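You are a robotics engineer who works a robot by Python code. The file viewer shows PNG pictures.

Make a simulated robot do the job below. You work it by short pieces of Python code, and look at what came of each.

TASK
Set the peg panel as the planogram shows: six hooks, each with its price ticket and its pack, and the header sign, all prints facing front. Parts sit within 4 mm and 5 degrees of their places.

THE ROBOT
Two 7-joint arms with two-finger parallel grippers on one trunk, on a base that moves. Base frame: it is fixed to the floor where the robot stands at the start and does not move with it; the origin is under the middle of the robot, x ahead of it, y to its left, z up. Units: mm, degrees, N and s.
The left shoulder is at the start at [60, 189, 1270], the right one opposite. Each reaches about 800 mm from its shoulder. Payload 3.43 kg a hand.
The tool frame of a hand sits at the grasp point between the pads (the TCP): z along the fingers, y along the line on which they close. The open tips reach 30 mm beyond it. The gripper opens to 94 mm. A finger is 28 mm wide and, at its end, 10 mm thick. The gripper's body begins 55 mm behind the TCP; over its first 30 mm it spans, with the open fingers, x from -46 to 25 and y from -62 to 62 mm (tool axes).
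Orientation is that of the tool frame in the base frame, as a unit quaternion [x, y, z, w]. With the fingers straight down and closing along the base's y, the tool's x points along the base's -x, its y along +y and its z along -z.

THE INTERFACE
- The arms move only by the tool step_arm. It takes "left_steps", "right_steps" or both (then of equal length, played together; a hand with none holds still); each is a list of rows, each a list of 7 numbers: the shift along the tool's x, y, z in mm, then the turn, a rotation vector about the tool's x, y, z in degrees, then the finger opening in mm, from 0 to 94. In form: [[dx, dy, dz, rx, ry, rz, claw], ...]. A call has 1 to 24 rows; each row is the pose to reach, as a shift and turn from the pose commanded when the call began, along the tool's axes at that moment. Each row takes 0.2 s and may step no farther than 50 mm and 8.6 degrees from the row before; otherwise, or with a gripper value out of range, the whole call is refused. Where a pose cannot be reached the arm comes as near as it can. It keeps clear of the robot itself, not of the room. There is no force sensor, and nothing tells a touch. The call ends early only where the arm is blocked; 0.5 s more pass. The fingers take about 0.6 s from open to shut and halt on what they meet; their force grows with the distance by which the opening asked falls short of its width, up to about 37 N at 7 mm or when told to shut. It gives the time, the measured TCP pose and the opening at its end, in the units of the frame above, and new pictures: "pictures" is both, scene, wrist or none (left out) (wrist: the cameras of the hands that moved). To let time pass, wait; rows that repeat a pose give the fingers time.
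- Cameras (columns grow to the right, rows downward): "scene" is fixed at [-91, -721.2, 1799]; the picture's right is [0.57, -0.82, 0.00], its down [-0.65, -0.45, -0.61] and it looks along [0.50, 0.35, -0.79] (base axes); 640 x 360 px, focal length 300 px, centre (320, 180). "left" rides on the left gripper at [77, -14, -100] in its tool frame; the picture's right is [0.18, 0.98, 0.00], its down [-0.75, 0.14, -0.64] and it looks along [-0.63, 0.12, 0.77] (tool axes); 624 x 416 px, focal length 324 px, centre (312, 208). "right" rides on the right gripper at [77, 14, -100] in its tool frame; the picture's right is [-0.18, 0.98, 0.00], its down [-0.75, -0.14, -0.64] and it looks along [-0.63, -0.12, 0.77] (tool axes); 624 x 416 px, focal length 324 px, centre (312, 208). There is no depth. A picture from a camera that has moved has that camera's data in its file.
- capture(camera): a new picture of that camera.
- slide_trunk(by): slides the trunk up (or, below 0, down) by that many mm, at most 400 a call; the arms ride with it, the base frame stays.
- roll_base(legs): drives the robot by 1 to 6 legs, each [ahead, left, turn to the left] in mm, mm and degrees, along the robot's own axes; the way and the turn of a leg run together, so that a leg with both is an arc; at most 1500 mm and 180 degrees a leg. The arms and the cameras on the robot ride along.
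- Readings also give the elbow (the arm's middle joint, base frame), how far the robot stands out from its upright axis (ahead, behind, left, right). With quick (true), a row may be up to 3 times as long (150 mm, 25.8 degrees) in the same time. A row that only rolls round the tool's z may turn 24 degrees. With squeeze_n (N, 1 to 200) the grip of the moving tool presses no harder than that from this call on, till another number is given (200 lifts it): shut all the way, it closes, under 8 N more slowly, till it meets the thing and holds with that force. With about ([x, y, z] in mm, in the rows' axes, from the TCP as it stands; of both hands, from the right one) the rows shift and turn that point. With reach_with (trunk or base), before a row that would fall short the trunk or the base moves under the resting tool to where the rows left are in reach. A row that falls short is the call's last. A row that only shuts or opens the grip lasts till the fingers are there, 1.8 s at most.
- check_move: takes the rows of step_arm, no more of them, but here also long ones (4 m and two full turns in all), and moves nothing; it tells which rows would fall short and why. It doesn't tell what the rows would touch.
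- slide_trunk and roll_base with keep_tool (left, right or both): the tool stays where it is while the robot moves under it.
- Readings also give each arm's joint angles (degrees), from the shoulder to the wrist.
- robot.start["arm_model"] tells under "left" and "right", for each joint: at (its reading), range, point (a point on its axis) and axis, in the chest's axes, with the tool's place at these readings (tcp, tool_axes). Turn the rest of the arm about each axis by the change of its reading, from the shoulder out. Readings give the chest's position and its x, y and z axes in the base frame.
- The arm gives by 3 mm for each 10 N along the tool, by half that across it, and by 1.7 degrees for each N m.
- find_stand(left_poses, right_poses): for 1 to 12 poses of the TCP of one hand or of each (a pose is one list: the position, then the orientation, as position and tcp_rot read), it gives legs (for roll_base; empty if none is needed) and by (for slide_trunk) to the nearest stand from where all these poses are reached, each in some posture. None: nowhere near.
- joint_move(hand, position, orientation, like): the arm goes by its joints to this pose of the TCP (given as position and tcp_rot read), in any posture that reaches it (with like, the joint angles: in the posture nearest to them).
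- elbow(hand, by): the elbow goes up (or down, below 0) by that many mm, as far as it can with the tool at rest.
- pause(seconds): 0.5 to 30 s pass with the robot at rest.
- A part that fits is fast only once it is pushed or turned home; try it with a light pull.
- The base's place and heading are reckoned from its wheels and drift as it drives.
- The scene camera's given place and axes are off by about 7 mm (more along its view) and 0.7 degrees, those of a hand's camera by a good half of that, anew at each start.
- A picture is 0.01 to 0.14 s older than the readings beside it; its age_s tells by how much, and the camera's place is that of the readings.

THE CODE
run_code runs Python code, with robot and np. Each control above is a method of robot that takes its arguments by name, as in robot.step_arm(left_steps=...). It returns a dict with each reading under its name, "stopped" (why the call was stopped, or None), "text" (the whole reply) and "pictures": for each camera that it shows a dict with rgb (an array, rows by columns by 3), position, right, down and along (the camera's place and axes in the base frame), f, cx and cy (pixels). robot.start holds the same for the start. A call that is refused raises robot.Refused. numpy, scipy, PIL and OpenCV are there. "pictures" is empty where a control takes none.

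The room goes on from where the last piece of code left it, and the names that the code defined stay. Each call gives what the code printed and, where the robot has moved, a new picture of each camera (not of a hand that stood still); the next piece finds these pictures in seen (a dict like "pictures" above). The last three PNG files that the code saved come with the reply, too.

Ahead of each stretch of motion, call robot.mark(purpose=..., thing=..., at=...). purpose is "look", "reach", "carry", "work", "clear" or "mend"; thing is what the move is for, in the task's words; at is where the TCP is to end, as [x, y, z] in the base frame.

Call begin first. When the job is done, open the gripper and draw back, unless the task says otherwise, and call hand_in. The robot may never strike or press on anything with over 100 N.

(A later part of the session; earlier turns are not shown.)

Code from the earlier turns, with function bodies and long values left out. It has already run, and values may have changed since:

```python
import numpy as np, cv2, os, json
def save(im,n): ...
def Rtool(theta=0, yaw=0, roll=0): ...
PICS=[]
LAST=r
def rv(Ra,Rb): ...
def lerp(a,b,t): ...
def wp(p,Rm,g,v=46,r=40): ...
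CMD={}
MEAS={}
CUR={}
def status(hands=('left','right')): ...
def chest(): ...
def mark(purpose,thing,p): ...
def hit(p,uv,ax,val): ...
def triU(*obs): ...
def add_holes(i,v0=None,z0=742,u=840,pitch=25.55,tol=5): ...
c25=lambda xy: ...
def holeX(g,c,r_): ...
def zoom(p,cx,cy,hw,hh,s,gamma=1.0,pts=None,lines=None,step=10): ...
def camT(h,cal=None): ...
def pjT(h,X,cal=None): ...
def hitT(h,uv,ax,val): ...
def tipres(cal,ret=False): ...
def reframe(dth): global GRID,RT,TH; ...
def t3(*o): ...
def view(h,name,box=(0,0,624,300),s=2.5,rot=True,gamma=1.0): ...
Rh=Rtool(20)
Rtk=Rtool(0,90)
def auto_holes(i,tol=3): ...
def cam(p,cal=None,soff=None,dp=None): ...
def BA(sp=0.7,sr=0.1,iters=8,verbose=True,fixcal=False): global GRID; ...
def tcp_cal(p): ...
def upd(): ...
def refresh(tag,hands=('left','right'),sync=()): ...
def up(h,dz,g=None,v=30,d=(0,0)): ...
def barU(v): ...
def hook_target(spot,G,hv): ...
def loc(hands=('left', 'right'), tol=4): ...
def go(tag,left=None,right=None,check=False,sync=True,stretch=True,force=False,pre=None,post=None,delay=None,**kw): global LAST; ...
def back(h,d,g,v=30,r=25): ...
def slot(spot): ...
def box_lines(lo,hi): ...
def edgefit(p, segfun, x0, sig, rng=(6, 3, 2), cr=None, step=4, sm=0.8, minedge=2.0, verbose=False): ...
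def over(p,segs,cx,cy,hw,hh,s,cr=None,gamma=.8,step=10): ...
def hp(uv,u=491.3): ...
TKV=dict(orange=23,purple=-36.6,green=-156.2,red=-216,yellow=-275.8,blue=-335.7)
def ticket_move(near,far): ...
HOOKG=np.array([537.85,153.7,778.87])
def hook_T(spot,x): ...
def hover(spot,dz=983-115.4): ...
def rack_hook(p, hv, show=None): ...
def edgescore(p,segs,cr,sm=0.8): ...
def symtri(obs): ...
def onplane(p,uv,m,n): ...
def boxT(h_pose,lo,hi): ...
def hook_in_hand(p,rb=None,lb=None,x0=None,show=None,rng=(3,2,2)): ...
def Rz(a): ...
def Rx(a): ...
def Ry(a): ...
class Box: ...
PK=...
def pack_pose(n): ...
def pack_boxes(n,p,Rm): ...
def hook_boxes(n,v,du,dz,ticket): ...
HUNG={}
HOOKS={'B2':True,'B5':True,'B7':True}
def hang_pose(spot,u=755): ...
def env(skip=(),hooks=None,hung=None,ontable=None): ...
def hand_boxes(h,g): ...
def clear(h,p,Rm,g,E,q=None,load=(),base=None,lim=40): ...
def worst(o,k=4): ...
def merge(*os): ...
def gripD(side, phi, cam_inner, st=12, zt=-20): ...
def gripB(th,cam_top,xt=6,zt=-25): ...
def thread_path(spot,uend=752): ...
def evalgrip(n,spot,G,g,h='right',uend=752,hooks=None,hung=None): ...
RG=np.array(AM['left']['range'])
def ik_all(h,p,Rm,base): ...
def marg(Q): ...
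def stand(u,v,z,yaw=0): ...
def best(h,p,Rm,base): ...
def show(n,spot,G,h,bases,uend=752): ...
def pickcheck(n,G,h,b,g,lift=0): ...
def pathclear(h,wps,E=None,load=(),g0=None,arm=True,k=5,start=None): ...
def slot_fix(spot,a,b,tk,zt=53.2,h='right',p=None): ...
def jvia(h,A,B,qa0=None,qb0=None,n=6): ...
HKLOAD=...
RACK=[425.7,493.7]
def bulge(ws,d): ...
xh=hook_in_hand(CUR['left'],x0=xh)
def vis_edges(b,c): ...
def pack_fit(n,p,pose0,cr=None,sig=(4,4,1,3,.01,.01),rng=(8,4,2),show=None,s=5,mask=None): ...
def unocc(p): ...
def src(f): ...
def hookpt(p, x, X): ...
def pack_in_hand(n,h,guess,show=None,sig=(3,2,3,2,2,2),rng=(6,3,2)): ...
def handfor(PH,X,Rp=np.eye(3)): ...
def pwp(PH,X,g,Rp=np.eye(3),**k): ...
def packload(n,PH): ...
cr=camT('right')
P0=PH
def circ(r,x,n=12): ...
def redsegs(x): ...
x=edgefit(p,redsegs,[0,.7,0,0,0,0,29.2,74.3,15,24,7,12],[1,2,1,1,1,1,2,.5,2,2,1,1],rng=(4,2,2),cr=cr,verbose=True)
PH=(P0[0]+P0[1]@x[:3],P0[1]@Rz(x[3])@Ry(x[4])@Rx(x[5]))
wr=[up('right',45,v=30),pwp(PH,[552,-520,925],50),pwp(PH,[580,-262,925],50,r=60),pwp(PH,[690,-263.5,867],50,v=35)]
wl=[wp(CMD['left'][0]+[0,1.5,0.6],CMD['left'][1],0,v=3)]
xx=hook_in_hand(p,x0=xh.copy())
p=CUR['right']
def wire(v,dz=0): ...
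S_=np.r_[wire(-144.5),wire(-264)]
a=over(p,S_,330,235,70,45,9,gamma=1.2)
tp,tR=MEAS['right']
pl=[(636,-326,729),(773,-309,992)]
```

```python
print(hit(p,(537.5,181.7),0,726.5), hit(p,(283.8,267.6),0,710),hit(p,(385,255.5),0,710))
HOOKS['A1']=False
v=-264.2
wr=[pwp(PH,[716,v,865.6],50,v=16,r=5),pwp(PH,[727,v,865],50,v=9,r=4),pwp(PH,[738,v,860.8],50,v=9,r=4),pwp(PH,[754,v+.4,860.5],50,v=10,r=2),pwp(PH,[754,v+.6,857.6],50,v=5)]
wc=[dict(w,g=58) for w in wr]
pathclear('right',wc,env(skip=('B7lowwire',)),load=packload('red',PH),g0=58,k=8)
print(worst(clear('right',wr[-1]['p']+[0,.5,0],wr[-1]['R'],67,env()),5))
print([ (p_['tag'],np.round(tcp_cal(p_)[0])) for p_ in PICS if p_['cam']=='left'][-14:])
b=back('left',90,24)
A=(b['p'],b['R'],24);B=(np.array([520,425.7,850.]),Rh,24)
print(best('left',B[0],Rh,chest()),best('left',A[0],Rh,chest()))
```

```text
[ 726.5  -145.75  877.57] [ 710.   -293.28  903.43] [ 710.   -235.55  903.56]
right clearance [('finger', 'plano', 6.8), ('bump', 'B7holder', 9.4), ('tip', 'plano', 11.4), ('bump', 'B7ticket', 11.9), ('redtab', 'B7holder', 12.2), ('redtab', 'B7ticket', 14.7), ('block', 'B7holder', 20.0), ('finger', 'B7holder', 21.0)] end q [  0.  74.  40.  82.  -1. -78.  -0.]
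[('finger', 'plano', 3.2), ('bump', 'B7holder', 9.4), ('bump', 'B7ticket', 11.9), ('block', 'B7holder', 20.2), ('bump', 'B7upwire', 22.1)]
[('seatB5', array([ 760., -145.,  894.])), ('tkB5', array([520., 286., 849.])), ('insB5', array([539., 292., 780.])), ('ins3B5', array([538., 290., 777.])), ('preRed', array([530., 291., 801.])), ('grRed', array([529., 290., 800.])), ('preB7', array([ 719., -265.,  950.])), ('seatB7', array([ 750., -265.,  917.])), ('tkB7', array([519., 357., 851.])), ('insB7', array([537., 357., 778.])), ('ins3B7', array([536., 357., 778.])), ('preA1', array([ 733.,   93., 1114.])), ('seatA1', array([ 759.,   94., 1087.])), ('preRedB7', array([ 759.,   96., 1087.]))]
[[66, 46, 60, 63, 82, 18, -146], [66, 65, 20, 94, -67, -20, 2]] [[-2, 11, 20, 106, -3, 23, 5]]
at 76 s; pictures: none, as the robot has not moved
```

```python
b=wp(CMD['left'][0]+[0,-.3,2.5]-85*Rh[:,2],Rh,24,v=30,r=25)
A=(b['p'],Rh,24);B=(np.array([520,425.7,850.]),Rh,24)
ws=jvia('left',A,B,qb0=[66,65,20,94,-67,-20,2])
wl=[b]+ws
pathclear('left',wl,env(skip=('A1',)),g0=24)
go('x',left=wl,right=wr,sync=('right',),pre={'left':22},check=2,stretch=False)
```

```text
left qb [ 66.  65.  20.  94. -67. -20.   2.] err 0.0 [[743, 190, 1120], [732, 277, 1069], [698, 350, 1014], [646, 402, 957], [583, 428, 901], [520, 426, 850]]
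left clearance [('tip', 'rack425upwire', 14.2), ('tip', 'rack425holder', 15.9), ('bump', 'beam', 21.4), ('tip', 'rack493holder', 22.2), ('finger', 'rack425holder', 23.0)] end q [ 66.  81. -12. 112. -61. -21.  -5.]
x 18 rows: every row is in reach
0 [[759, 96, 1085], [666, -263, 859]]
1 [[755, 96, 1097], [676, -264, 859]]
2 [[745, 96, 1123], [690, -264, 859]]
3 [[736, 97, 1150], [699, -265, 858]]
4 [[734, 127, 1152], [707, -265, 856]]
5 [[740, 166, 1132], [715, -264, 854]]
6 [[741, 205, 1111], [724, -264, 854]]
7 [[736, 243, 1089], [728, -264, 851]]
8 [[728, 280, 1066], [728, -264, 851]]
9 [[715, 314, 1041], [728, -264, 851]]
10 [[698, 345, 1016], [728, -264, 851]]
11 [[675, 373, 989], [728, -264, 851]]
12 [[650, 396, 962], [728, -264, 851]]
13 [[620, 413, 934], [728, -264, 851]]
14 [[588, 424, 906], [728, -264, 851]]
15 [[555, 427, 878], [728, -264, 851]]
16 [[529, 426, 858], [728, -264, 851]]
17 [[520, 426, 850], [728, -264, 851]]
at 76 s; pictures: scene
```

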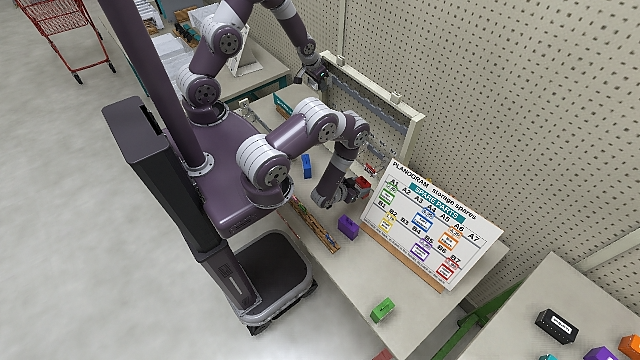

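```python
mark('carry','red pack (label clips) onto hook B7',wr[-1]['p'])
go('thrRed',left=wl,right=wr,sync=('right',),pre={'left':22},stretch=True)
loc(('right',))
tp,tR=MEAS['right'];print('pack',tp+tR@PH[0])
view('right','r.png',box=(0,0,624,416),s=2)
xr=rack_hook(CUR['left'],425.7,'a.png');print(xr)
```

```text
18 rows, t 81.1
thrRed {'left': 64, 'right': 65}
  left meas [517.73 426.87 848.09] -cmd [-2.27  1.17 -1.91] rot [ 0.11  0.29 -0.21] grip 23.2 q [66.1, 73.1, 4.4, 104.0, -62.3, -20.3, -3.4]
  right meas [ 726.89 -265.06  849.05] -cmd [-1.43 -1.15 -1.6 ] rot [0.13 0.22 0.03] grip 57.1 q [0.6, 76.0, 35.4, 86.2, -1.6, -79.7, -0.5]
holes 65 21 21
  right loc [ 727.49 -264.36  849.57] -cmd [-0.83 -0.45 -1.07] rot [0.07 0.19 0.02] dp [ 0.6   0.58  0.46  0.02 -0.03  0.06]
pack [ 753.19 -264.08  856.44]
edges 30 med res 0.25 sd [0.26 0.1  0.45]
[-0.2  -0.17 -0.96]
at 81 s; pictures: scene, right, left, r.png, a.png
```

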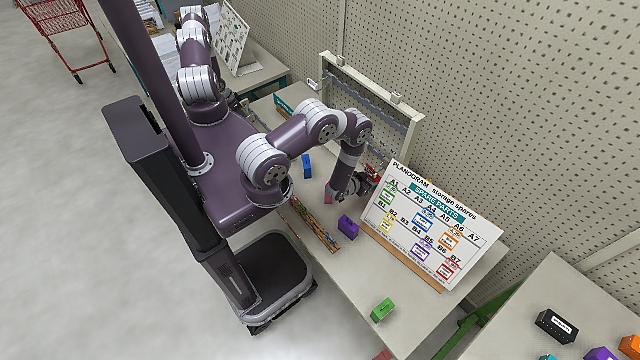

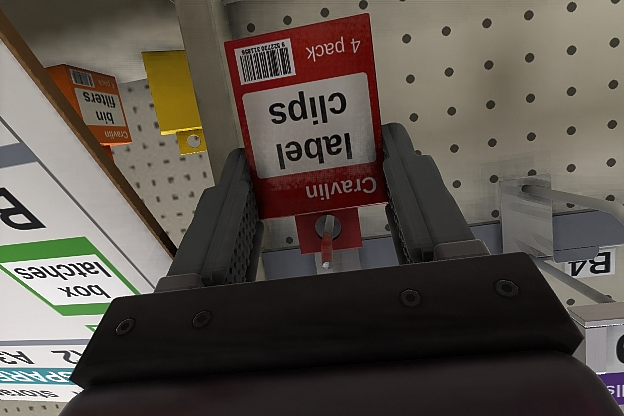

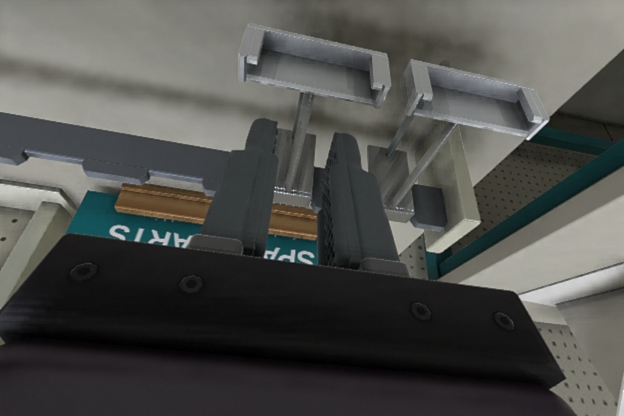

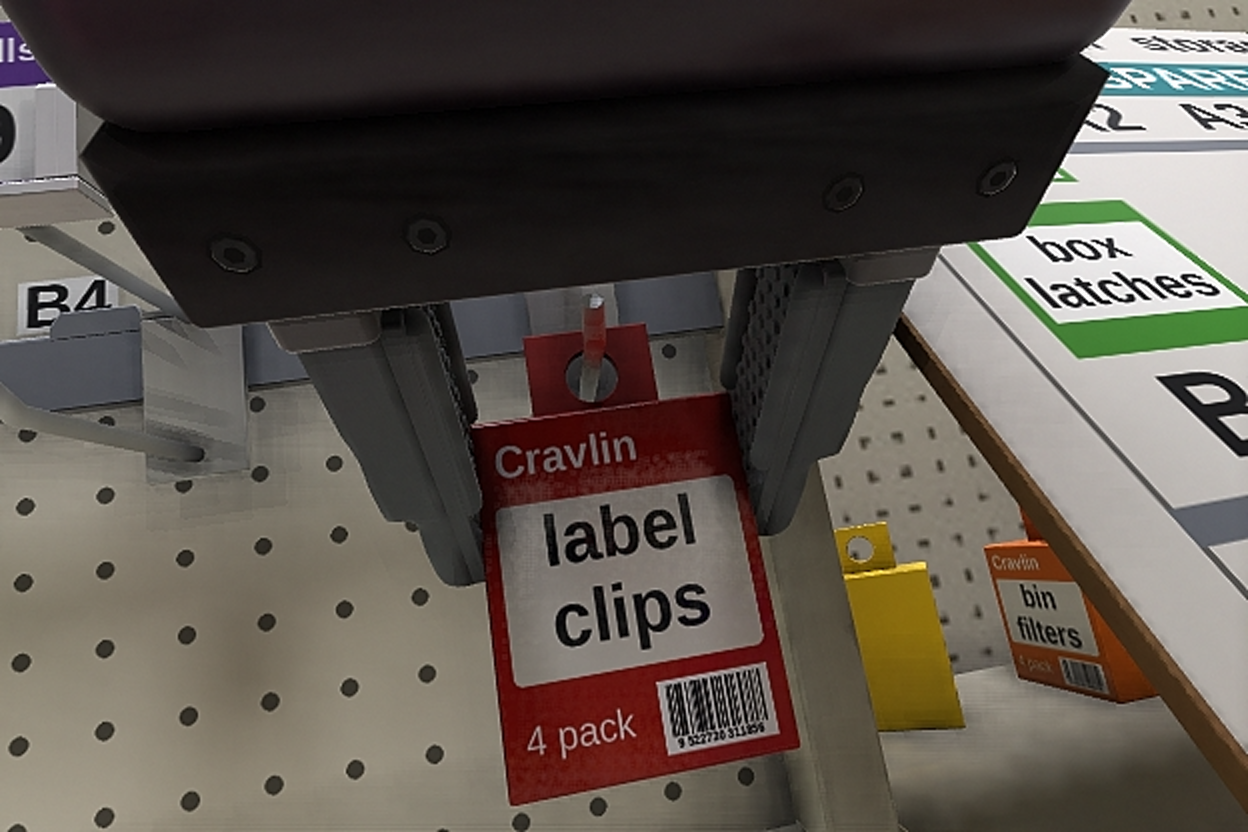

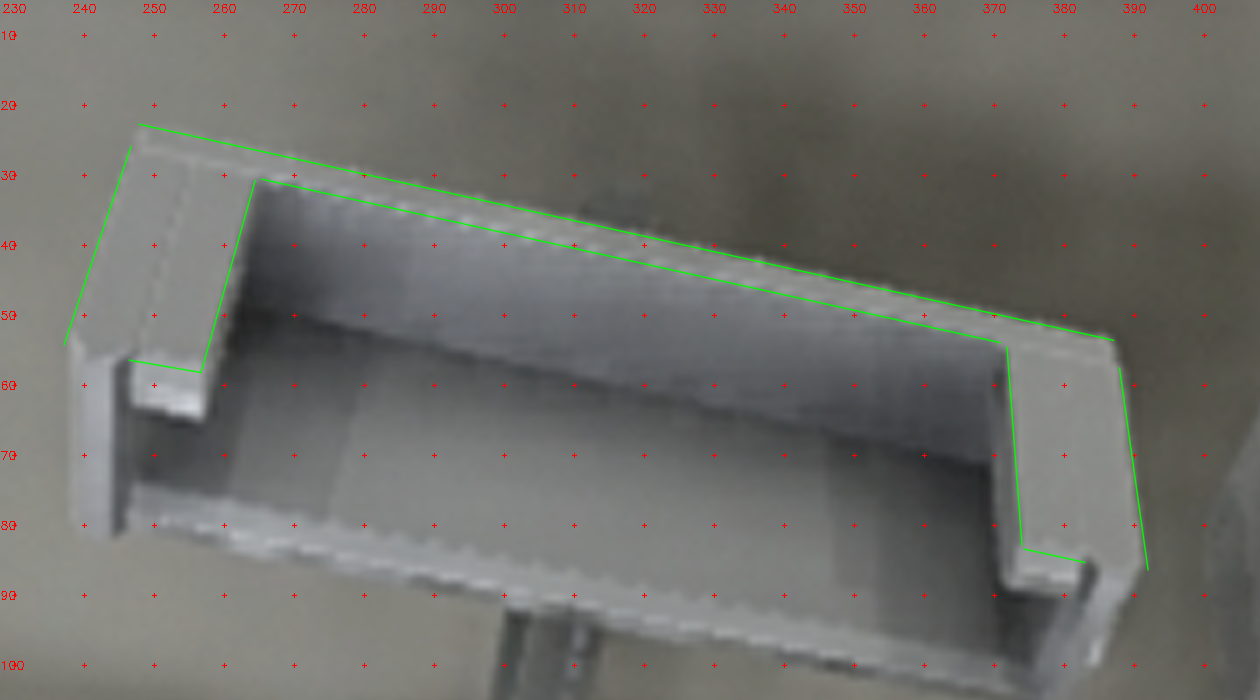

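```python
print(Rtk, chest())
RtkL=Rtool(0,-90)
print(np.round(RtkL,2))
c0=chest()[0]
for z in (1267,1300,1330,1360,1390):
    b=stand(c0[0],c0[1],z,-.4);print('--- z',z)
    print('rack',[best('left',[538,v,779],Rh,b) for v in (425.7,493.7)])
    print('seat',[best('left',hook_T(s,xh)+[0,0,dz],Rh,b) for s in ('A4','A6') for dz in (0,30)])
    print('R tk pick',[best('right',[468.7,TKV[n],781.5],Rtk,b) for n in ('green','blue','orange')])
    print('R hover',[best('right',hover(s)+[0,0,dz],Rtk,b) for s in ('A1','A4') for dz in (-24,25)])
    print('L tk pick',[best('left',[468.7,TKV[n],781.5],RtkL,b) for n in ('green','orange')])
    print('L hover',[best('left',hover(s)+[0,0,dz],RtkL,b) for s in ('A1','A4') for dz in (-24,25)])
print(robot.start['text'][:1500])
```

```text
[[-0. -1.  0.]
 [-1.  0.  0.]
 [ 0.  0. -1.]] (array([ 246.95,  -73.5 , 1266.5 ]), array([[ 1.  ,  0.01,  0.  ],
       [-0.01,  1.  , -0.  ],
       [-0.  ,  0.  ,  1.  ]]))
[[-0.  1.  0.]
 [ 1.  0.  0.]
 [ 0.  0. -1.]]
--- z 1267
rack [[[63, 64, 56, 49, 85, 18, -146], [63, 79, 20, 80, -67, -19, 4]], [[67, 82, 20, 62, 69, 20, -133], [67, 82, 20, 62, -111, -20, 47]]]
seat [[[-27, 34, 20, 88, -25, 22, 49], [-27, 48, -8, 104, 153, -20, -128]], [[-27, 30, 20, 87, -21, 26, 45], [-27, 44, -8, 104, 157, -24, -133]], [[-40, 57, -8, 83, -23, 34, 57], [-40, 55, -4, 81, 157, -34, -123]], [[-40, 54, -8, 83, -21, 38, 55], [-40, 52, -4, 80, 159, -38, -125]]]
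R tk pick [[[-33, 80, 20, 112, 0, -32, -57]], [[24, 81, 20, 114, 0, -35, -114]], [[-61, 68, 36, 76, 0, 0, -30], [-61, 75, 20, 87, 0, -3, -30]]]
R hover [[], [], [[-24, 41, -8, 97, 0, 50, -67]], []]
L tk pick [[[-59, 62, 48, 70, 0, 1, -31], [-59, 75, 20, 91, 0, -6, -31]], [[-29, 81, 20, 113, 0, -34, -60]]]
L hover [[[-3, 35, -8, 108, 0, 45, -87]], [[-3, 30, -8, 105, 0, 53, -87]], [[-26, 42, -8, 95, 0, 51, -64]], []]
--- z 1300
rack [[[63, 72, 52, 44, 85, 18, -145], [63, 85, 20, 72, -69, -19, 7]], [[67, 89, 20, 54, 64, 20, -129], [67, 89, 20, 54, -116, -20, 51]]]
seat [[[-27, 38, 20, 88, -30, 19, 55], [-27, 54, -12, 106, 146, -16, -121]], [[-27, 34, 20, 88, -25, 22, 50], [-27, 48, -8, 104, 152, -20, -127]], [[-40, 61, -8, 83, -25, 31, 60], [-40, 61, -8, 83, 155, -31, -120]], [[-40, 57, -8, 83, -23, 34, 58], [-40, 55, -4, 81, 157, -34, -122]]]
R tk pick [[[-33, 86, 20, 105, 0, -30, -57]], [[24, 87, 20, 107, 0, -34, -114]], [[-61, 76, 32, 72, 0, 0, -30], [-61, 82, 20, 81, 0, -2, -30]]]
R hover [[], [], [[-24, 44, -8, 99, 0, 45, -67]], [[-24, 40, -8, 96, 0, 52, -67]]]
L tk pick [[[-59, 70, 44, 65, 0, 0, -31], [-59, 81, 20, 84, 0, -5, -31]], [[-29, 86, 20, 106, 0, -32, -60]]]
L hover [[[-3, 39, -8, 110, 0, 39, -87]], [[-3, 34, -8, 107, 0, 47, -87]], [[-26, 46, -8, 96, 0, 46, -64]], [[-26, 41, -8, 94, 0, 53, -64]]]
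--- z 1330
rack [[[63, 81, 48, 39, 82, 18, -142], [63, 91, 20, 65, -74, -18, 12]], [[67, 96, 20, 44, 58, 22, -122], [67, 96, 20, 44, -122, -22, 58]]]
seat [[[-27, 42, 20, 87, -36, 16, 61], [-27, 52, 0, 99, 139, -14, -113]], [[-27, 38, 20, 88, -30, 19, 55], [-27, 54, -12, 106, 146, -16, -121]], [[-40, 55, 12, 70, -26, 30, 61], [-40, 65, -8, 82, 152, -28, -117]], [[-40, 61, -8, 83, -25, 31, 60], [-40, 61, -8, 83, 155, -31, -120]]]
R tk pick [[[-33, 91, 20, 98, 0, -29, -57]], [[24, 92, 20, 100, 0, -32, -114]], [[-61, 84, 28, 68, 0, 0, -30], [-61, 87, 20, 74, 0, -1, -30]]]
R hover [[], [], [[-24, 48, -8, 99, 0, 41, -67]], [[-24, 42, -8, 98, 0, 48, -67]]]
L tk pick [[[-59, 78, 40, 61, 0, 0, -31], [-59, 87, 20, 77, 0, -4, -31]], [[-29, 91, 20, 99, 0, -31, -60]]]
L hover [[[-3, 43, -8, 110, 0, 35, -87]], [[-3, 37, -8, 109, 0, 42, -87]], [[-26, 49, -8, 97, 0, 42, -64]], [[-26, 44, -8, 96, 0, 49, -64]]]
--- z 1360
rack [[[63, 92, 36, 41, 84, 18, -145], [63, 98, 20, 55, -82, -18, 21]], [[67, 105, 20, 30, 48, 25, -111], [67, 105, 20, 30, -132, -25, 69]]]
seat [[[-27, 47, 20, 85, -44, 13, 69], [-27, 47, 20, 85, 136, -13, -111]], [[-27, 42, 20, 87, -36, 16, 61], [-27, 52, 0, 99, 139, -14, -113]], [[-40, 56, 20, 63, -27, 29, 62], [-40, 69, -8, 81, 150, -26, -114]], [[-40, 55, 12, 70, -26, 30, 61], [-40, 65, -8, 82, 152, -28, -117]]]
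R tk pick [[[-33, 96, 20, 91, 0, -27, -57]], [[24, 97, 20, 93, 0, -30, -114]], [[-61, 93, 20, 66, 0, 1, -30], [-61, 97, 12, 71, 0, 0, -30]]]
R hover [[], [], [[-24, 52, -8, 100, 0, 37, -67]], [[-24, 46, -8, 99, 0, 43, -67]]]
L tk pick [[[-59, 88, 32, 60, 0, 0, -31], [-59, 93, 20, 69, 0, -2, -31]], [[-29, 97, 20, 92, 0, -29, -60]]]
L hover [[[-3, 47, -8, 111, 0, 30, -87]], [[-3, 41, -8, 110, 0, 37, -87]], [[-26, 53, -8, 97, 0, 38, -64]], [[-26, 47, -8, 97, 0, 44, -64]]]
--- z 1390
rack [[[63, 105, 20, 44, 85, 18, -146], [63, 105, 20, 44, -95, -18, 34]], [[67, 122, 0, 29, 43, 28, -105], [67, 122, 0, 29, -137, -28, 75]]]
seat [[[-27, 52, 20, 83, -52, 12, 78], [-27, 52, 20, 83, 128, -12, -102]], [[-27, 47, 20, 85, -44, 13, 69], [-27, 47, 20, 85, 136, -13, -111]], [[-40, 60, 20, 60, -29, 27, 65], [-40, 73, -8, 78, 148, -24, -112]], [[-40, 56, 20, 63, -27, 29, 62], [-40, 69, -8, 81, 150, -26, -114]]]
R tk pick [[[-33, 80, 88, 12, 0, 1, -57], [-33, 101, 20, 83, 0, -24, -57]], [[24, 102, 20, 85, 0, -27, -114]], [[-61, 100, 20, 56, 0, 4, -30]]]
R hover [[[-41, 71, -8, 64, 0, 54, -49]], [], [[-24, 56, -8, 99, 0, 33, -67]], [[-24, 49, -8, 100, 0, 39, -67]]]
L tk pick [[[-59, 99, 20, 60, 0, 1, -31], [-59, 101, 16, 63, 0, 0, -31]], [[-29, 80, 92, 7, 0, 1, -60], [-29, 102, 20, 84, 0, -26, -60]]]
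L hover [[[-3, 37, 20, 94, 0, 29, -87]], [[-3, 45, -8, 111, 0, 33, -87]], [[-26, 57, -8, 97, 0, 34, -64]], [[-26, 50, -8, 97, 0, 40, -64]]]
t: 0.0
left_position: [406.3, 72.8, 1225.0]
left_tcp_rot: [0.001, 1.0, 0.0, -0.001]
left_grip_width: 94.2
left_joint angles: [-18.6, 15.9, 2.5, 107.7, 0.0, 53.8, 18.6]
left_elbow: [179.4, 149.0, 1565.9]
right_position: [302.4, -177.4, 1256.9]
right_tcp_rot: [0.0, 1.0, 0.0, 0.0]
right_grip_width: 94.2
right_joint angles: [-3.0, -5.9, -0.6, 131.5, 0.0, 55.0, 3.0]
right_elbow: [57.0, -187.9, 1585.7]
trunk travel left (down, up): [-842.0, 148.0]
robot x, y, heading: [1.3, -1.8, -0.2]
stands out: [457.0, 230.0, 271.0, 258.0]
chest position: [1.8, -1.2, 1270.3]
chest axes: [[1.0, 0.0, -0.0009], [0.0, 1.0, 0.0003], [0.0009, -0.0003, 1.0]]
at 81 s; pictures: none, as the robot has not moved
```

```python
HUNG['red']='B7'
tp,tR=MEAS['right']
Rm1=lerp((tp,tR,0),(tp,Rtk,0),0.45)[1]
wr=[wp(tp+[-10,1.2,0],tR,67,v=14,r=3),wp(tp+[-75,4,2],tR,67,v=35,r=30),wp([560,-275,885],Rm1,40),wp([470,-335.7,850],Rtk,20,r=25),wp([468.7,TKV['blue'],806],Rtk,20,v=30)]
pathclear('right',wr,env(),g0=66,k=8)
v=425.7
Gp=HOOKG+[0,v-153.7,0]+xr-[0,-0.24,-0.47]
wl=[wp([526,Gp[1],825],Rh,24,v=25,r=10),wp(Gp,Rh,24,v=20)]
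print(Gp)
go('x',left=wl,right=wr,pre={'right':66},check=2)
```

```text
right clearance [('finger', 'red', 0.2), ('tip', 'red', 1.2), ('finger', 'plano', 3.2), ('tip', 'plano', 10.2), ('bump', 'B7holder', 12.0), ('tip', 'rail', 13.0), ('bump', 'B7ticket', 14.5), ('tip', 'redtab', 15.6)] end q [  24.   67.   36.  109.   -0.  -32. -114.]
[537.65 425.77 778.38]
x 19 rows: every row is in reach
0 [[518, 427, 848], [727, -264, 850]]
1 [[518, 427, 847], [717, -263, 850]]
2 [[519, 427, 845], [688, -262, 850]]
3 [[520, 427, 842], [652, -261, 853]]
4 [[522, 426, 837], [633, -263, 859]]
5 [[524, 426, 832], [618, -266, 864]]
6 [[525, 426, 827], [603, -268, 870]]
7 [[527, 426, 822], [587, -271, 875]]
8 [[528, 426, 817], [572, -273, 881]]
9 [[529, 426, 812], [558, -277, 883]]
10 [[530, 426, 808], [545, -285, 879]]
11 [[531, 426, 803], [533, -293, 875]]
12 [[533, 426, 799], [521, -301, 870]]
13 [[534, 426, 794], [509, -309, 865]]
14 [[535, 426, 789], [497, -318, 860]]
15 [[536, 426, 785], [485, -326, 856]]
16 [[537, 426, 782], [473, -334, 848]]
17 [[537, 426, 780], [469, -336, 818]]
18 [[538, 426, 778], [469, -336, 806]]
at 81 s; pictures: scene
```

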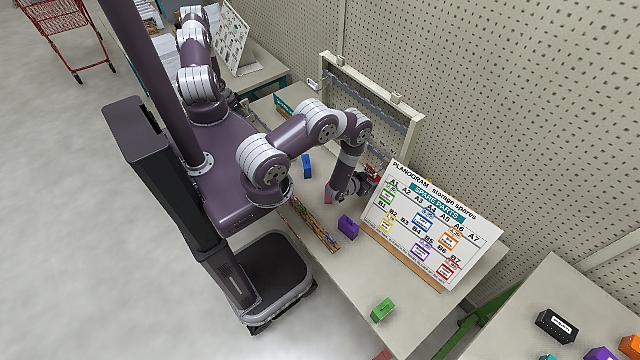

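```python
wr[0]=wp(tp+[-10,0.6,0],tR,67,v=14,r=3);wr[1]=wp(tp+[-75,2.5,2],tR,67,v=35,r=30)
mark('reach','blue price ticket and the hook for A4',wr[-1]['p'])
go('preBlue',left=wl,right=wr,pre={'right':66})
save(zoom(CUR['left'],315,165,150,85,5),'a.png')
save(zoom(CUR['right'],315,150,55,75,8,.7),'b.png')
sc=robot.capture(camera='scene')['pictures']['scene'];save(zoom(sc,350,130,70,70,7,step=20),'c.png')
```

```text
19 rows, t 85.6
preBlue {'left': 66, 'right': 67}
  left meas [536.44 422.71 780.65] -cmd [-1.21 -3.06  2.28] rot [-0.19  0.02 -0.16] grip 23.2 q [63.0, 85.5, 4.4, 91.0, -59.8, -20.4, -2.8]
  right meas [ 467.81 -336.31  806.5 ] -cmd [-0.89 -0.61  0.5 ] rot [-0.08 -0.02  0.12] grip 20.0 q [23.6, 61.0, 45.4, 103.0, 0.1, -29.4, -114.0]
at 86 s; pictures: scene, right, left, a.png, b.png, c.png
```

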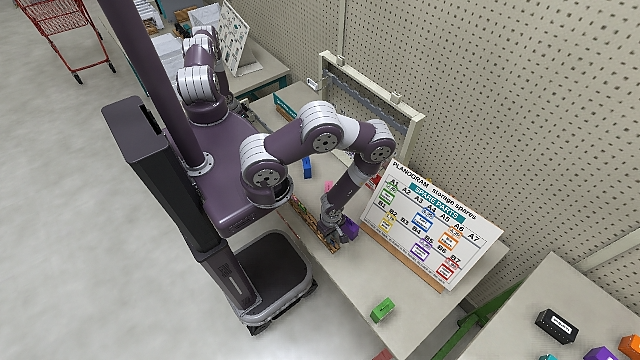

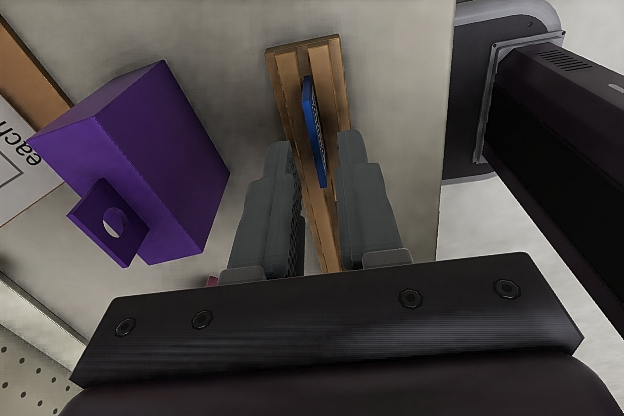

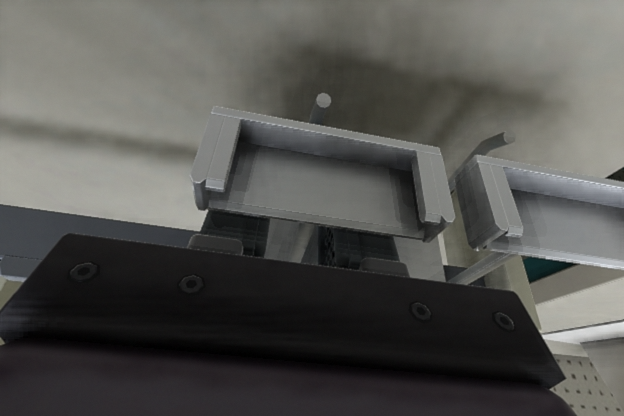

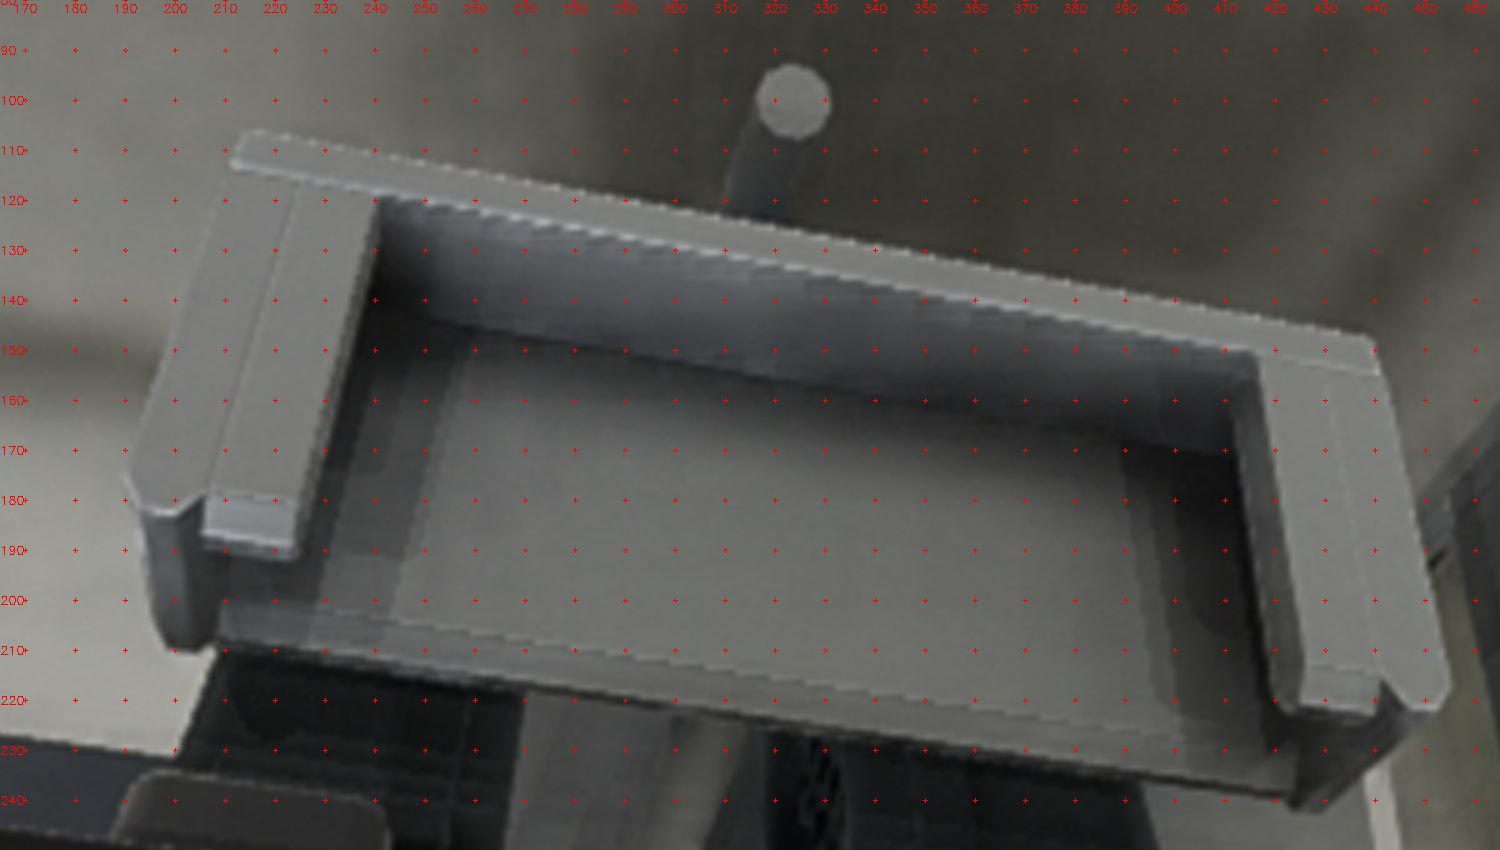

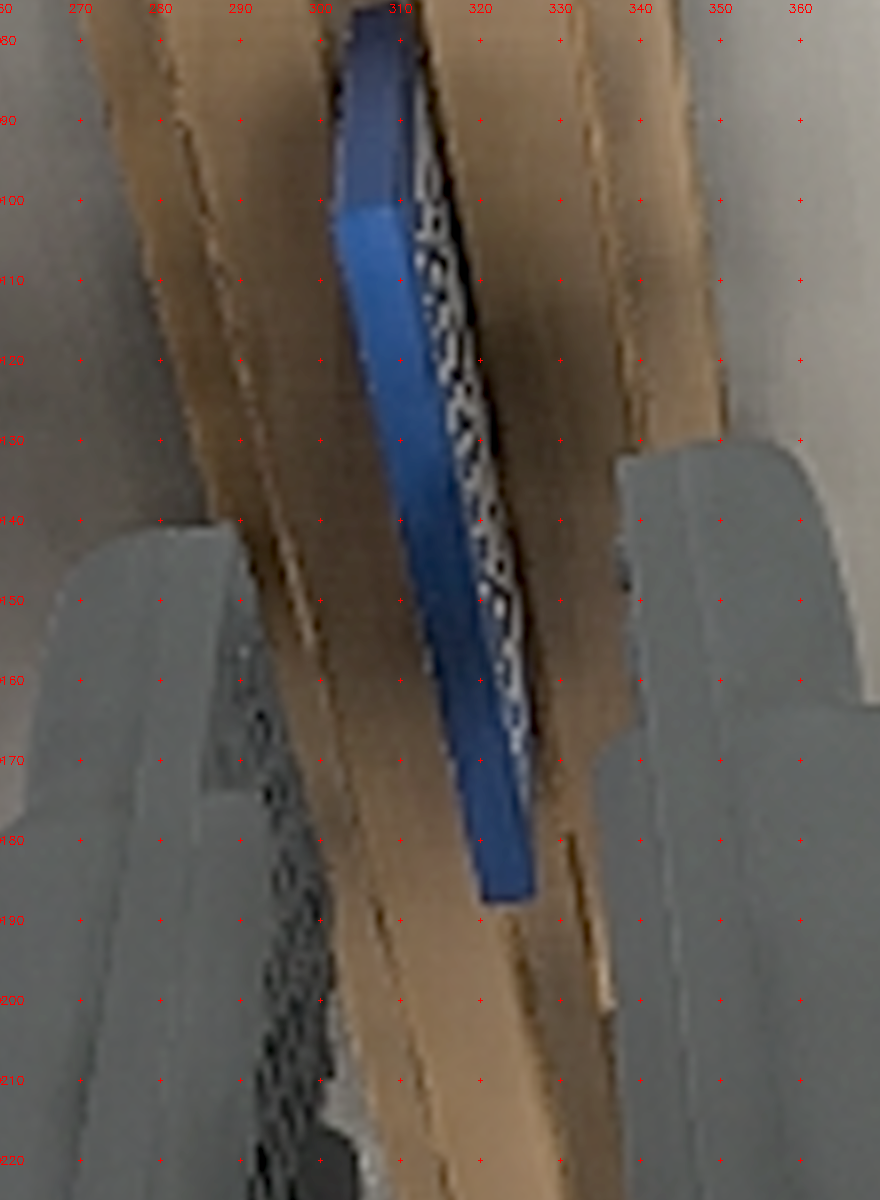

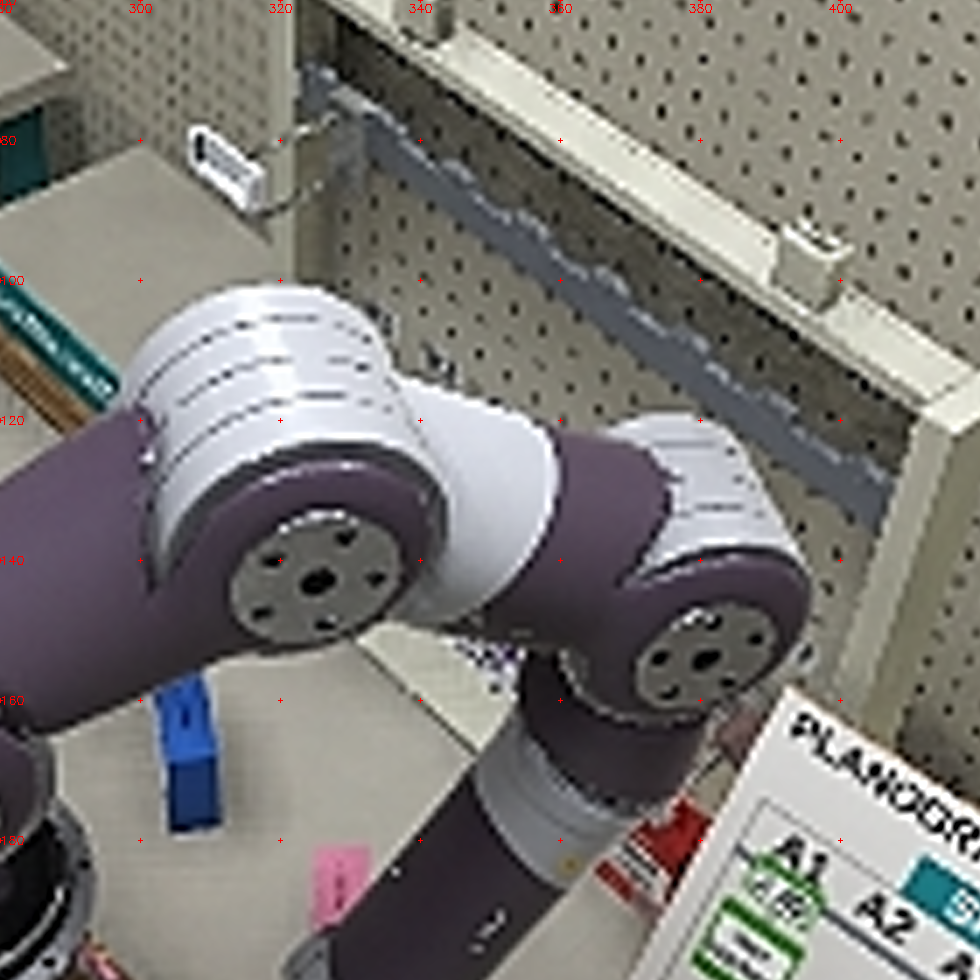

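```python
x=hook_in_hand(CUR['left'],(213,106),(439.5,148))
dR=ticket_move(np.array([306.1,100.9]),np.array([323.5,187.6]))
```

```text
edges 54 med res 0.22 sd [0.12 0.19 0.13 0.33 0.33]
hook in hand [ 1.11  2.03 -2.23] [-0.18 -0.56]
ticket near corner in tool [24.61 -1.34 44.33] z by reading 43.702273688526475 res [-0.11 -0.53  0.13  0.78  0.79] move [  1.3   -0.27 -25.62]
at 86 s; pictures: none, as the robot has not moved
```

```python
wl=[wp(MEAS['left'][0]+[0.8,2.0,-1.8],MEAS['left'][1],24,v=6)]
wr=[wp(MEAS['right'][0]+dR,Rtk,20,v=16)]
mark('reach','blue price ticket and the hook for A4',wr[-1]['p'])
go('grBlue',left=wl,right=wr,post={'left':0,'right':0})
x=hook_in_hand(CUR['left'],(202.5,106.3),(434.5,148))
save(zoom(CUR['right'],315,150,55,75,8,.7),'b.png');save(zoom(CUR['left'],315,165,150,85,4),'a.png')
```

```text
5 rows, t 87.0
grBlue {'left': 68, 'right': 69}
  left meas [537.69 426.68 777.34] -cmd [ 0.45  1.97 -1.52] rot [ 0.05  0.11 -0.12] grip 8.2 q [63.0, 86.6, 3.7, 90.0, -61.5, -20.0, -0.9]
  right meas [ 468.93 -335.22  780.99] -cmd [-0.18  1.37  0.11] rot [-0.12  0.13  0.08] grip 3.0 q [23.3, 66.1, 45.0, 97.7, 0.3, -28.8, -113.8]
edges 57 med res 0.11 sd [0.1  0.18 0.1  0.33 0.34]
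hook in hand [-0.51 -0.06  1.33] [-0.16 -0.66]
at 87 s; pictures: scene, right, left, b.png, a.png
```

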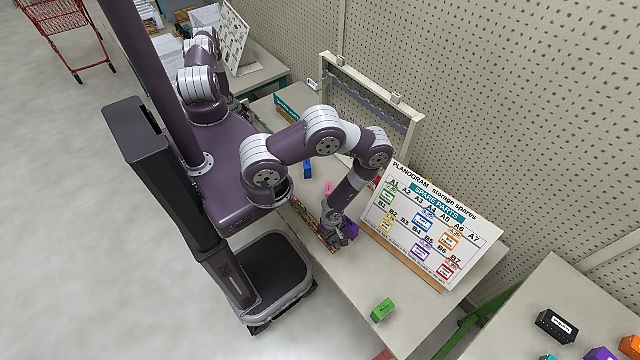

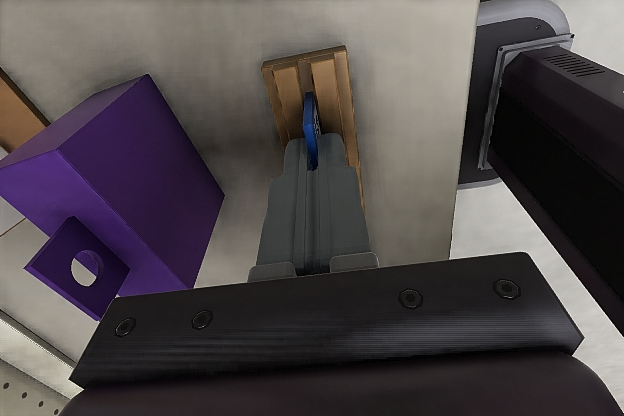

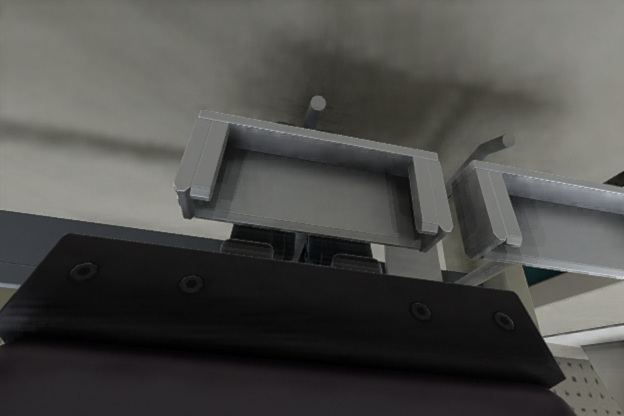

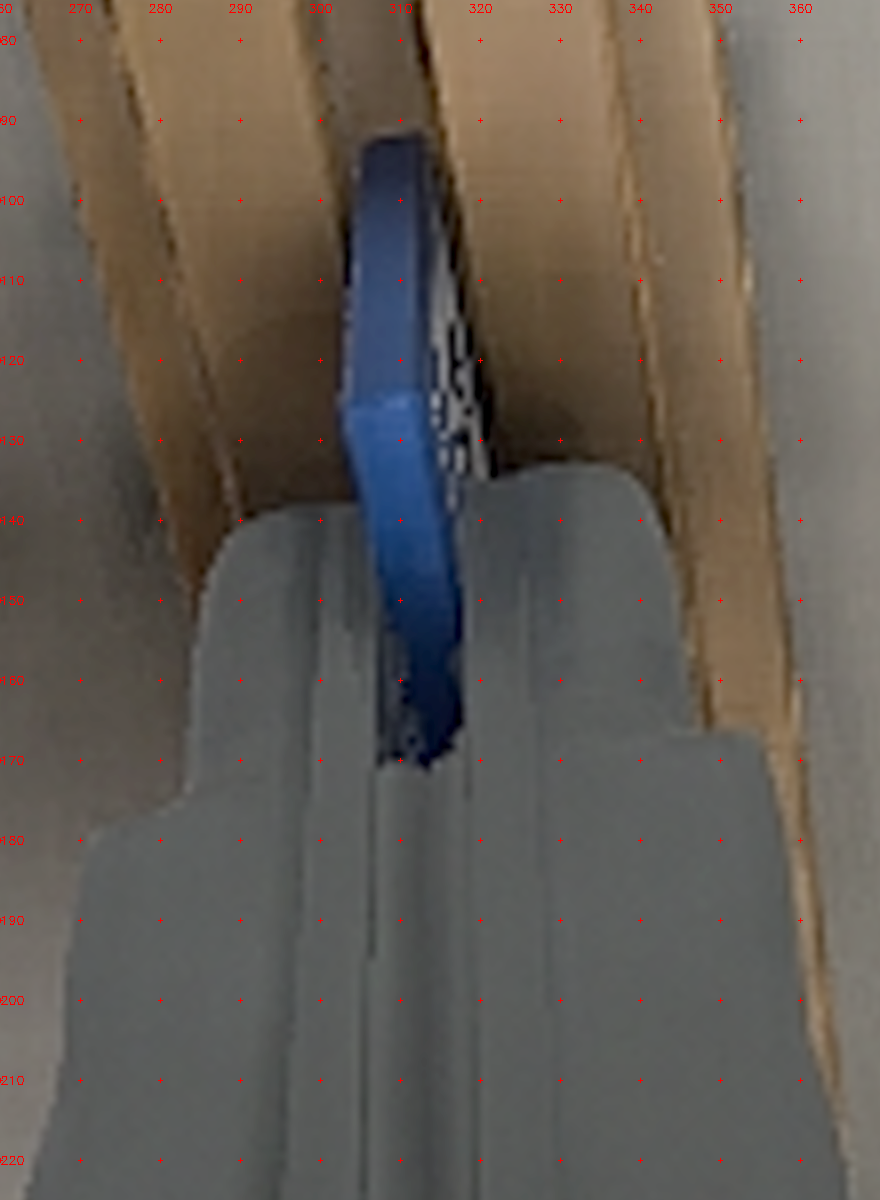

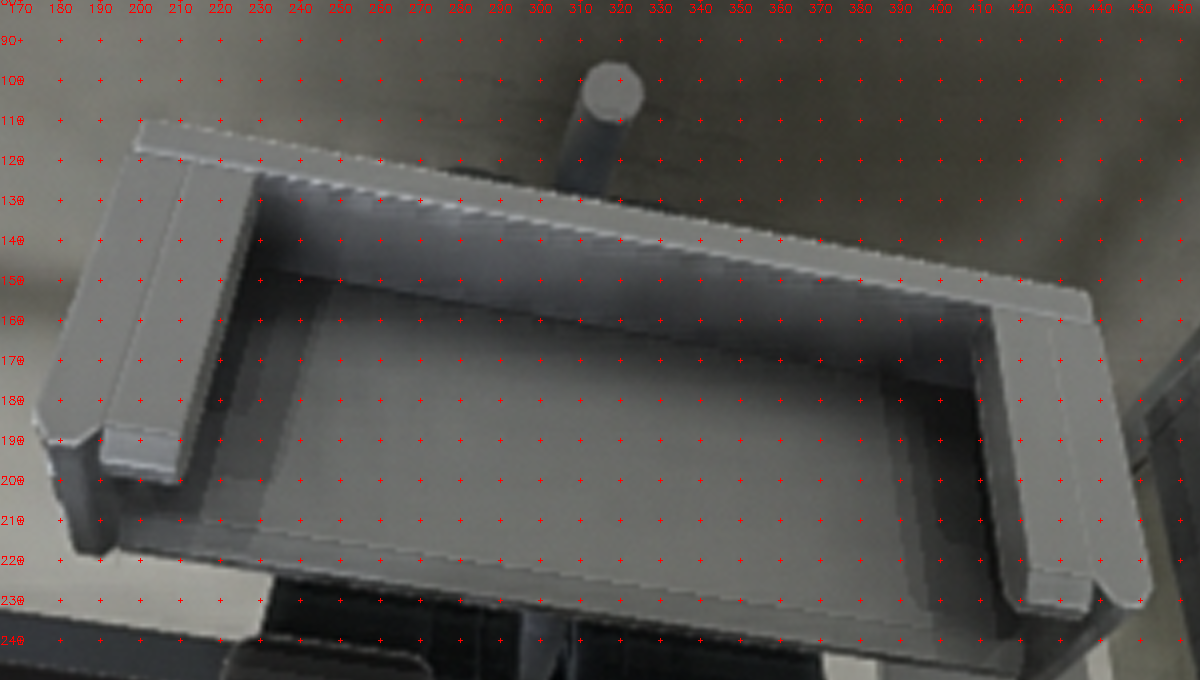

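```python
xh=x.copy();RACK.remove(425.7)
mark('carry','hook for A4 and the blue price ticket',MEAS['left'][0]+[0,0,55])
def trunk(by,tag,**k):
    global LAST
    z0=chest()[0][2];LAST=robot.slide_trunk(by=by,**k);dz=chest()[0][2]-z0
    print('trunk',LAST['stopped'],dz,chest()[0])
    for h in CMD:
        if k.get('keep_tool') not in (h,'both'): CMD[h]=(CMD[h][0]+[0,0,dz],CMD[h][1],CMD[h][2])
    refresh(tag);status()
trunk(55,'liftA4')
xh=hook_in_hand(CUR['left'],x0=xh)
T=hook_T('A4',xh)+[-0.6,0.6,2.0]
a=up('left',45,v=40);a['R']=Rh;a['r']=30
ws=jvia('left',(a['p'],Rh,0),(T+[-60,10,45],Rh,0),qb0=[-28,30,20,90,-25,23,50])
wl=[a]+ws+[wp(T+[-28,0,30],Rh,0,v=30)]
pathclear('left',wl,env(),load=HKLOAD,k=6)
go('x',left=wl,check=2)
```

```text
trunk None 51.700000000000045 [ 246.26  -73.3  1318.9 ]
liftA4 {'left': 70, 'right': 71}
  left meas [537.61 428.2  830.97] -cmd [0.37 3.49 0.42] rot [-0.09  0.27 -0.1 ] grip 8.2 q [63.0, 85.0, 5.9, 89.2, -61.7, -19.8, -0.6]
  right meas [ 468.54 -336.26  835.88] -cmd [-0.57  0.32  3.3 ] rot [-0.08  0.07  0.16] grip 3.0 q [23.3, 66.7, 43.2, 99.7, 0.3, -29.5, -113.8]
edges 57 med res 0.21 sd [0.1  0.16 0.1  0.3  0.31]
hook in hand [-0.49 -0.03  1.3 ] [-0.09 -0.52]
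left qb [-30.  21.  32.  96. -36.  17.  64.] err 0.0 [[617, 390, 916], [687, 324, 959], [736, 236, 1003], [756, 132, 1047], [744, 25, 1090], [700, -75, 1130]]
left clearance [('block', 'A1holder', -20.0), ('block', 'A1upwire', -13.4), ('finger', 'A1lowwire', -8.1), ('hook', 'postL', -6.4), ('hook', 'A1plate', -6.2), ('finger', 'A1upwire', -6.2)] end q [ -29.   44.    0.  107.  141.  -15. -114.]
x 18 rows: every row is in reach
0 [[538, 428, 844]]
1 [[544, 425, 876]]
2 [[579, 408, 897]]
3 [[615, 388, 916]]
4 [[647, 362, 934]]
5 [[676, 333, 953]]
6 [[700, 300, 971]]
7 [[720, 264, 989]]
8 [[736, 225, 1007]]
9 [[746, 185, 1025]]
10 [[752, 144, 1042]]
11 [[753, 102, 1059]]
12 [[748, 60, 1076]]
13 [[739, 19, 1092]]
14 [[724, -20, 1108]]
15 [[707, -59, 1123]]
16 [[721, -81, 1120]]
17 [[732, -85, 1115]]
at 88 s; pictures: scene, right, left
```

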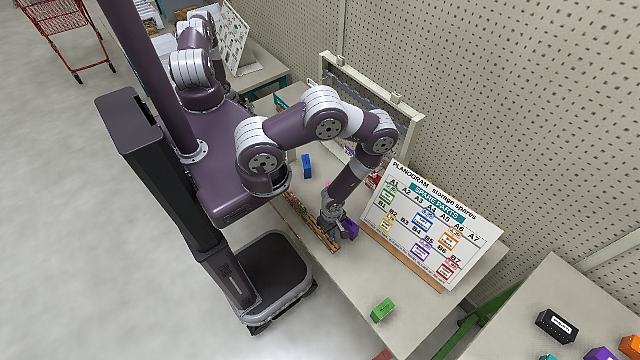

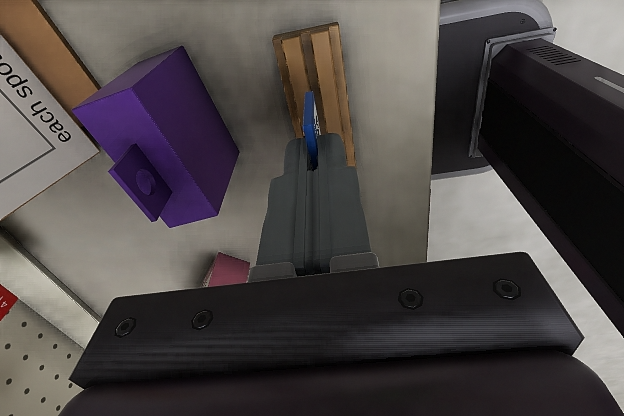

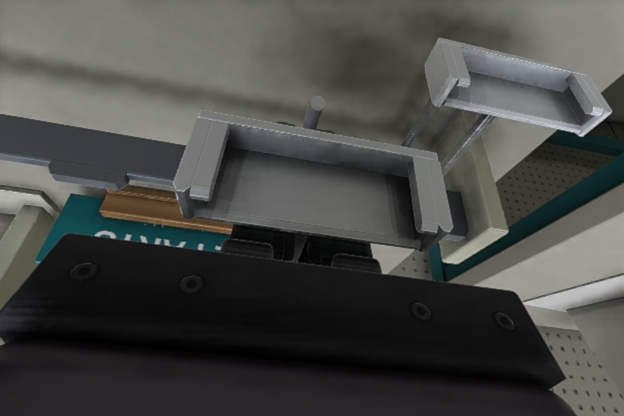

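```python
for B in ([630,200,1090],[620,150,1100],[620,100,1110],[630,30,1110],[650,-50,1115]):
    print(B,best('left',B,Rh,chest()))
ws=jvia('left',(a['p'],Rh,0),(np.array([620,60,1115.]),Rh,0),qb0=[-10,20,20,110,-20,15,30])
wl=[a]+ws+[wp([665,-70,1120],Rh,0),wp(T+[-28,0,30],Rh,0,v=30)]
pathclear('left',wl,env(),load=HKLOAD,k=6)
print([np.round(rv(Rh,w['R'])).tolist() for w in ws])
go('x',left=wl,check=2)
```

```text
[630, 200, 1090] [[19, 5, 52, 108, 125, 8, -143], [19, 18, 32, 121, -30, -12, 12]]
[620, 150, 1100] [[9, -2, 56, 111, 149, 5, -157], [9, 9, 40, 121, -15, -11, 7]]
[620, 100, 1110] [[-3, -8, 60, 109, -136, 2, 139], [-3, 7, 40, 122, 8, -9, -4]]
[630, 30, 1110] [[-18, 9, 40, 117, -126, 8, 143], [-18, 14, 32, 122, 43, -9, -25]]
[650, -50, 1115] [[-31, 25, 20, 117, -84, 10, 114], [-31, 25, 20, 117, 96, -10, -66]]
left qb [-12.  18.  21. 132.  21. -12.  -8.] err 0.0 [[600, 390, 923], [646, 332, 969], [672, 263, 1012], [676, 190, 1051], [657, 120, 1086], [620, 60, 1115]]
left clearance [('hook', 'A1holder', -3.9), ('hook', 'rackbar', -3.7), ('hook', 'A1upwire', 15.1), ('hook', 'beam', 17.9), ('hook', 'barA', 18.0), ('hook', 'A1lowwire', 18.4)] end q [ -29.   42.    4.  104.  141.  -16. -114.]
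[[-1.0, 0.0, 0.0], [-2.0, 0.0, 1.0], [-3.0, 0.0, 1.0], [-2.0, -0.0, 1.0], [-2.0, -0.0, 0.0], [-0.0, 0.0, -0.0]]
x 19 rows: every row is in reach
0 [[538, 428, 843]]
1 [[542, 425, 874]]
2 [[571, 408, 901]]
3 [[600, 385, 925]]
4 [[626, 358, 948]]
5 [[646, 327, 972]]
6 [[662, 292, 994]]
7 [[671, 255, 1016]]
8 [[675, 216, 1037]]
9 [[672, 177, 1057]]
10 [[662, 139, 1077]]
11 [[646, 102, 1095]]
12 [[629, 65, 1110]]
13 [[633, 22, 1116]]
14 [[648, -20, 1118]]
15 [[665, -58, 1119]]
16 [[693, -76, 1118]]
17 [[720, -82, 1116]]
18 [[732, -85, 1115]]
at 88 s; pictures: scene
```

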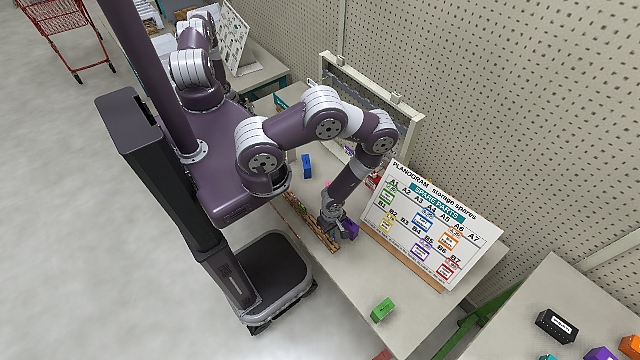

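```python
print(RG.T)
a=up('left',55,v=40);a['R']=Rh;a['r']=30
ws=jvia('left',(a['p'],Rh,0),(np.array([718,150,1180.]),Rh,0),qb0=[5,20,20,105,-10,15,10])
wl=[a]+ws+[wp([718,20,1178],Rh,0),wp([722,-75,1140],Rh,0),wp(T+[-28,0,30],Rh,0,v=30)]
pathclear('left',wl,env(),load=HKLOAD,k=7)
print([np.round(rv(Rh,w['R'])).tolist() for w in ws])
go('x',left=wl,check=2)
```

```text
[[-129.  -18.  -26.    2. -164. -115. -172.]
 [ 129.  155.   95.  147.  164.   55.  172.]]
left qb [  6.  14.  23. 108.   8.  14. -13.] err 0.0 [[589, 428, 936], [638, 406, 989], [679, 364, 1041], [708, 304, 1091], [721, 231, 1137], [718, 150, 1180]]
left clearance [('hook', 'rackbar', -3.7), ('hook', 'beam', 17.8), ('hook', 'barA', 18.0), ('tip', 'rackbar', 23.0), ('hook', 'postL', 27.4), ('tip', 'A1holder', 29.1), ('finger', 'rackbar', 32.1)] end q [-29.  36.  16.  97. -36.  17.  63.]
[[-5.0, 2.0, 1.0], [-8.0, 3.0, 2.0], [-10.0, 3.0, 2.0], [-9.0, 2.0, 1.0], [-6.0, 1.0, 0.0], [-0.0, -0.0, 0.0]]
x 20 rows: every row is in reach
0 [[538, 428, 843]]
1 [[540, 428, 875]]
2 [[563, 428, 910]]
3 [[594, 425, 941]]
4 [[623, 413, 973]]
5 [[649, 394, 1003]]
6 [[672, 370, 1032]]
7 [[690, 341, 1060]]
8 [[704, 308, 1086]]
9 [[714, 273, 1111]]
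10 [[719, 235, 1134]]
11 [[720, 197, 1155]]
12 [[719, 156, 1173]]
13 [[718, 113, 1179]]
14 [[718, 69, 1179]]
15 [[718, 25, 1175]]
16 [[720, -18, 1163]]
17 [[721, -59, 1146]]
18 [[728, -81, 1125]]
19 [[732, -85, 1115]]
at 88 s; pictures: scene
```

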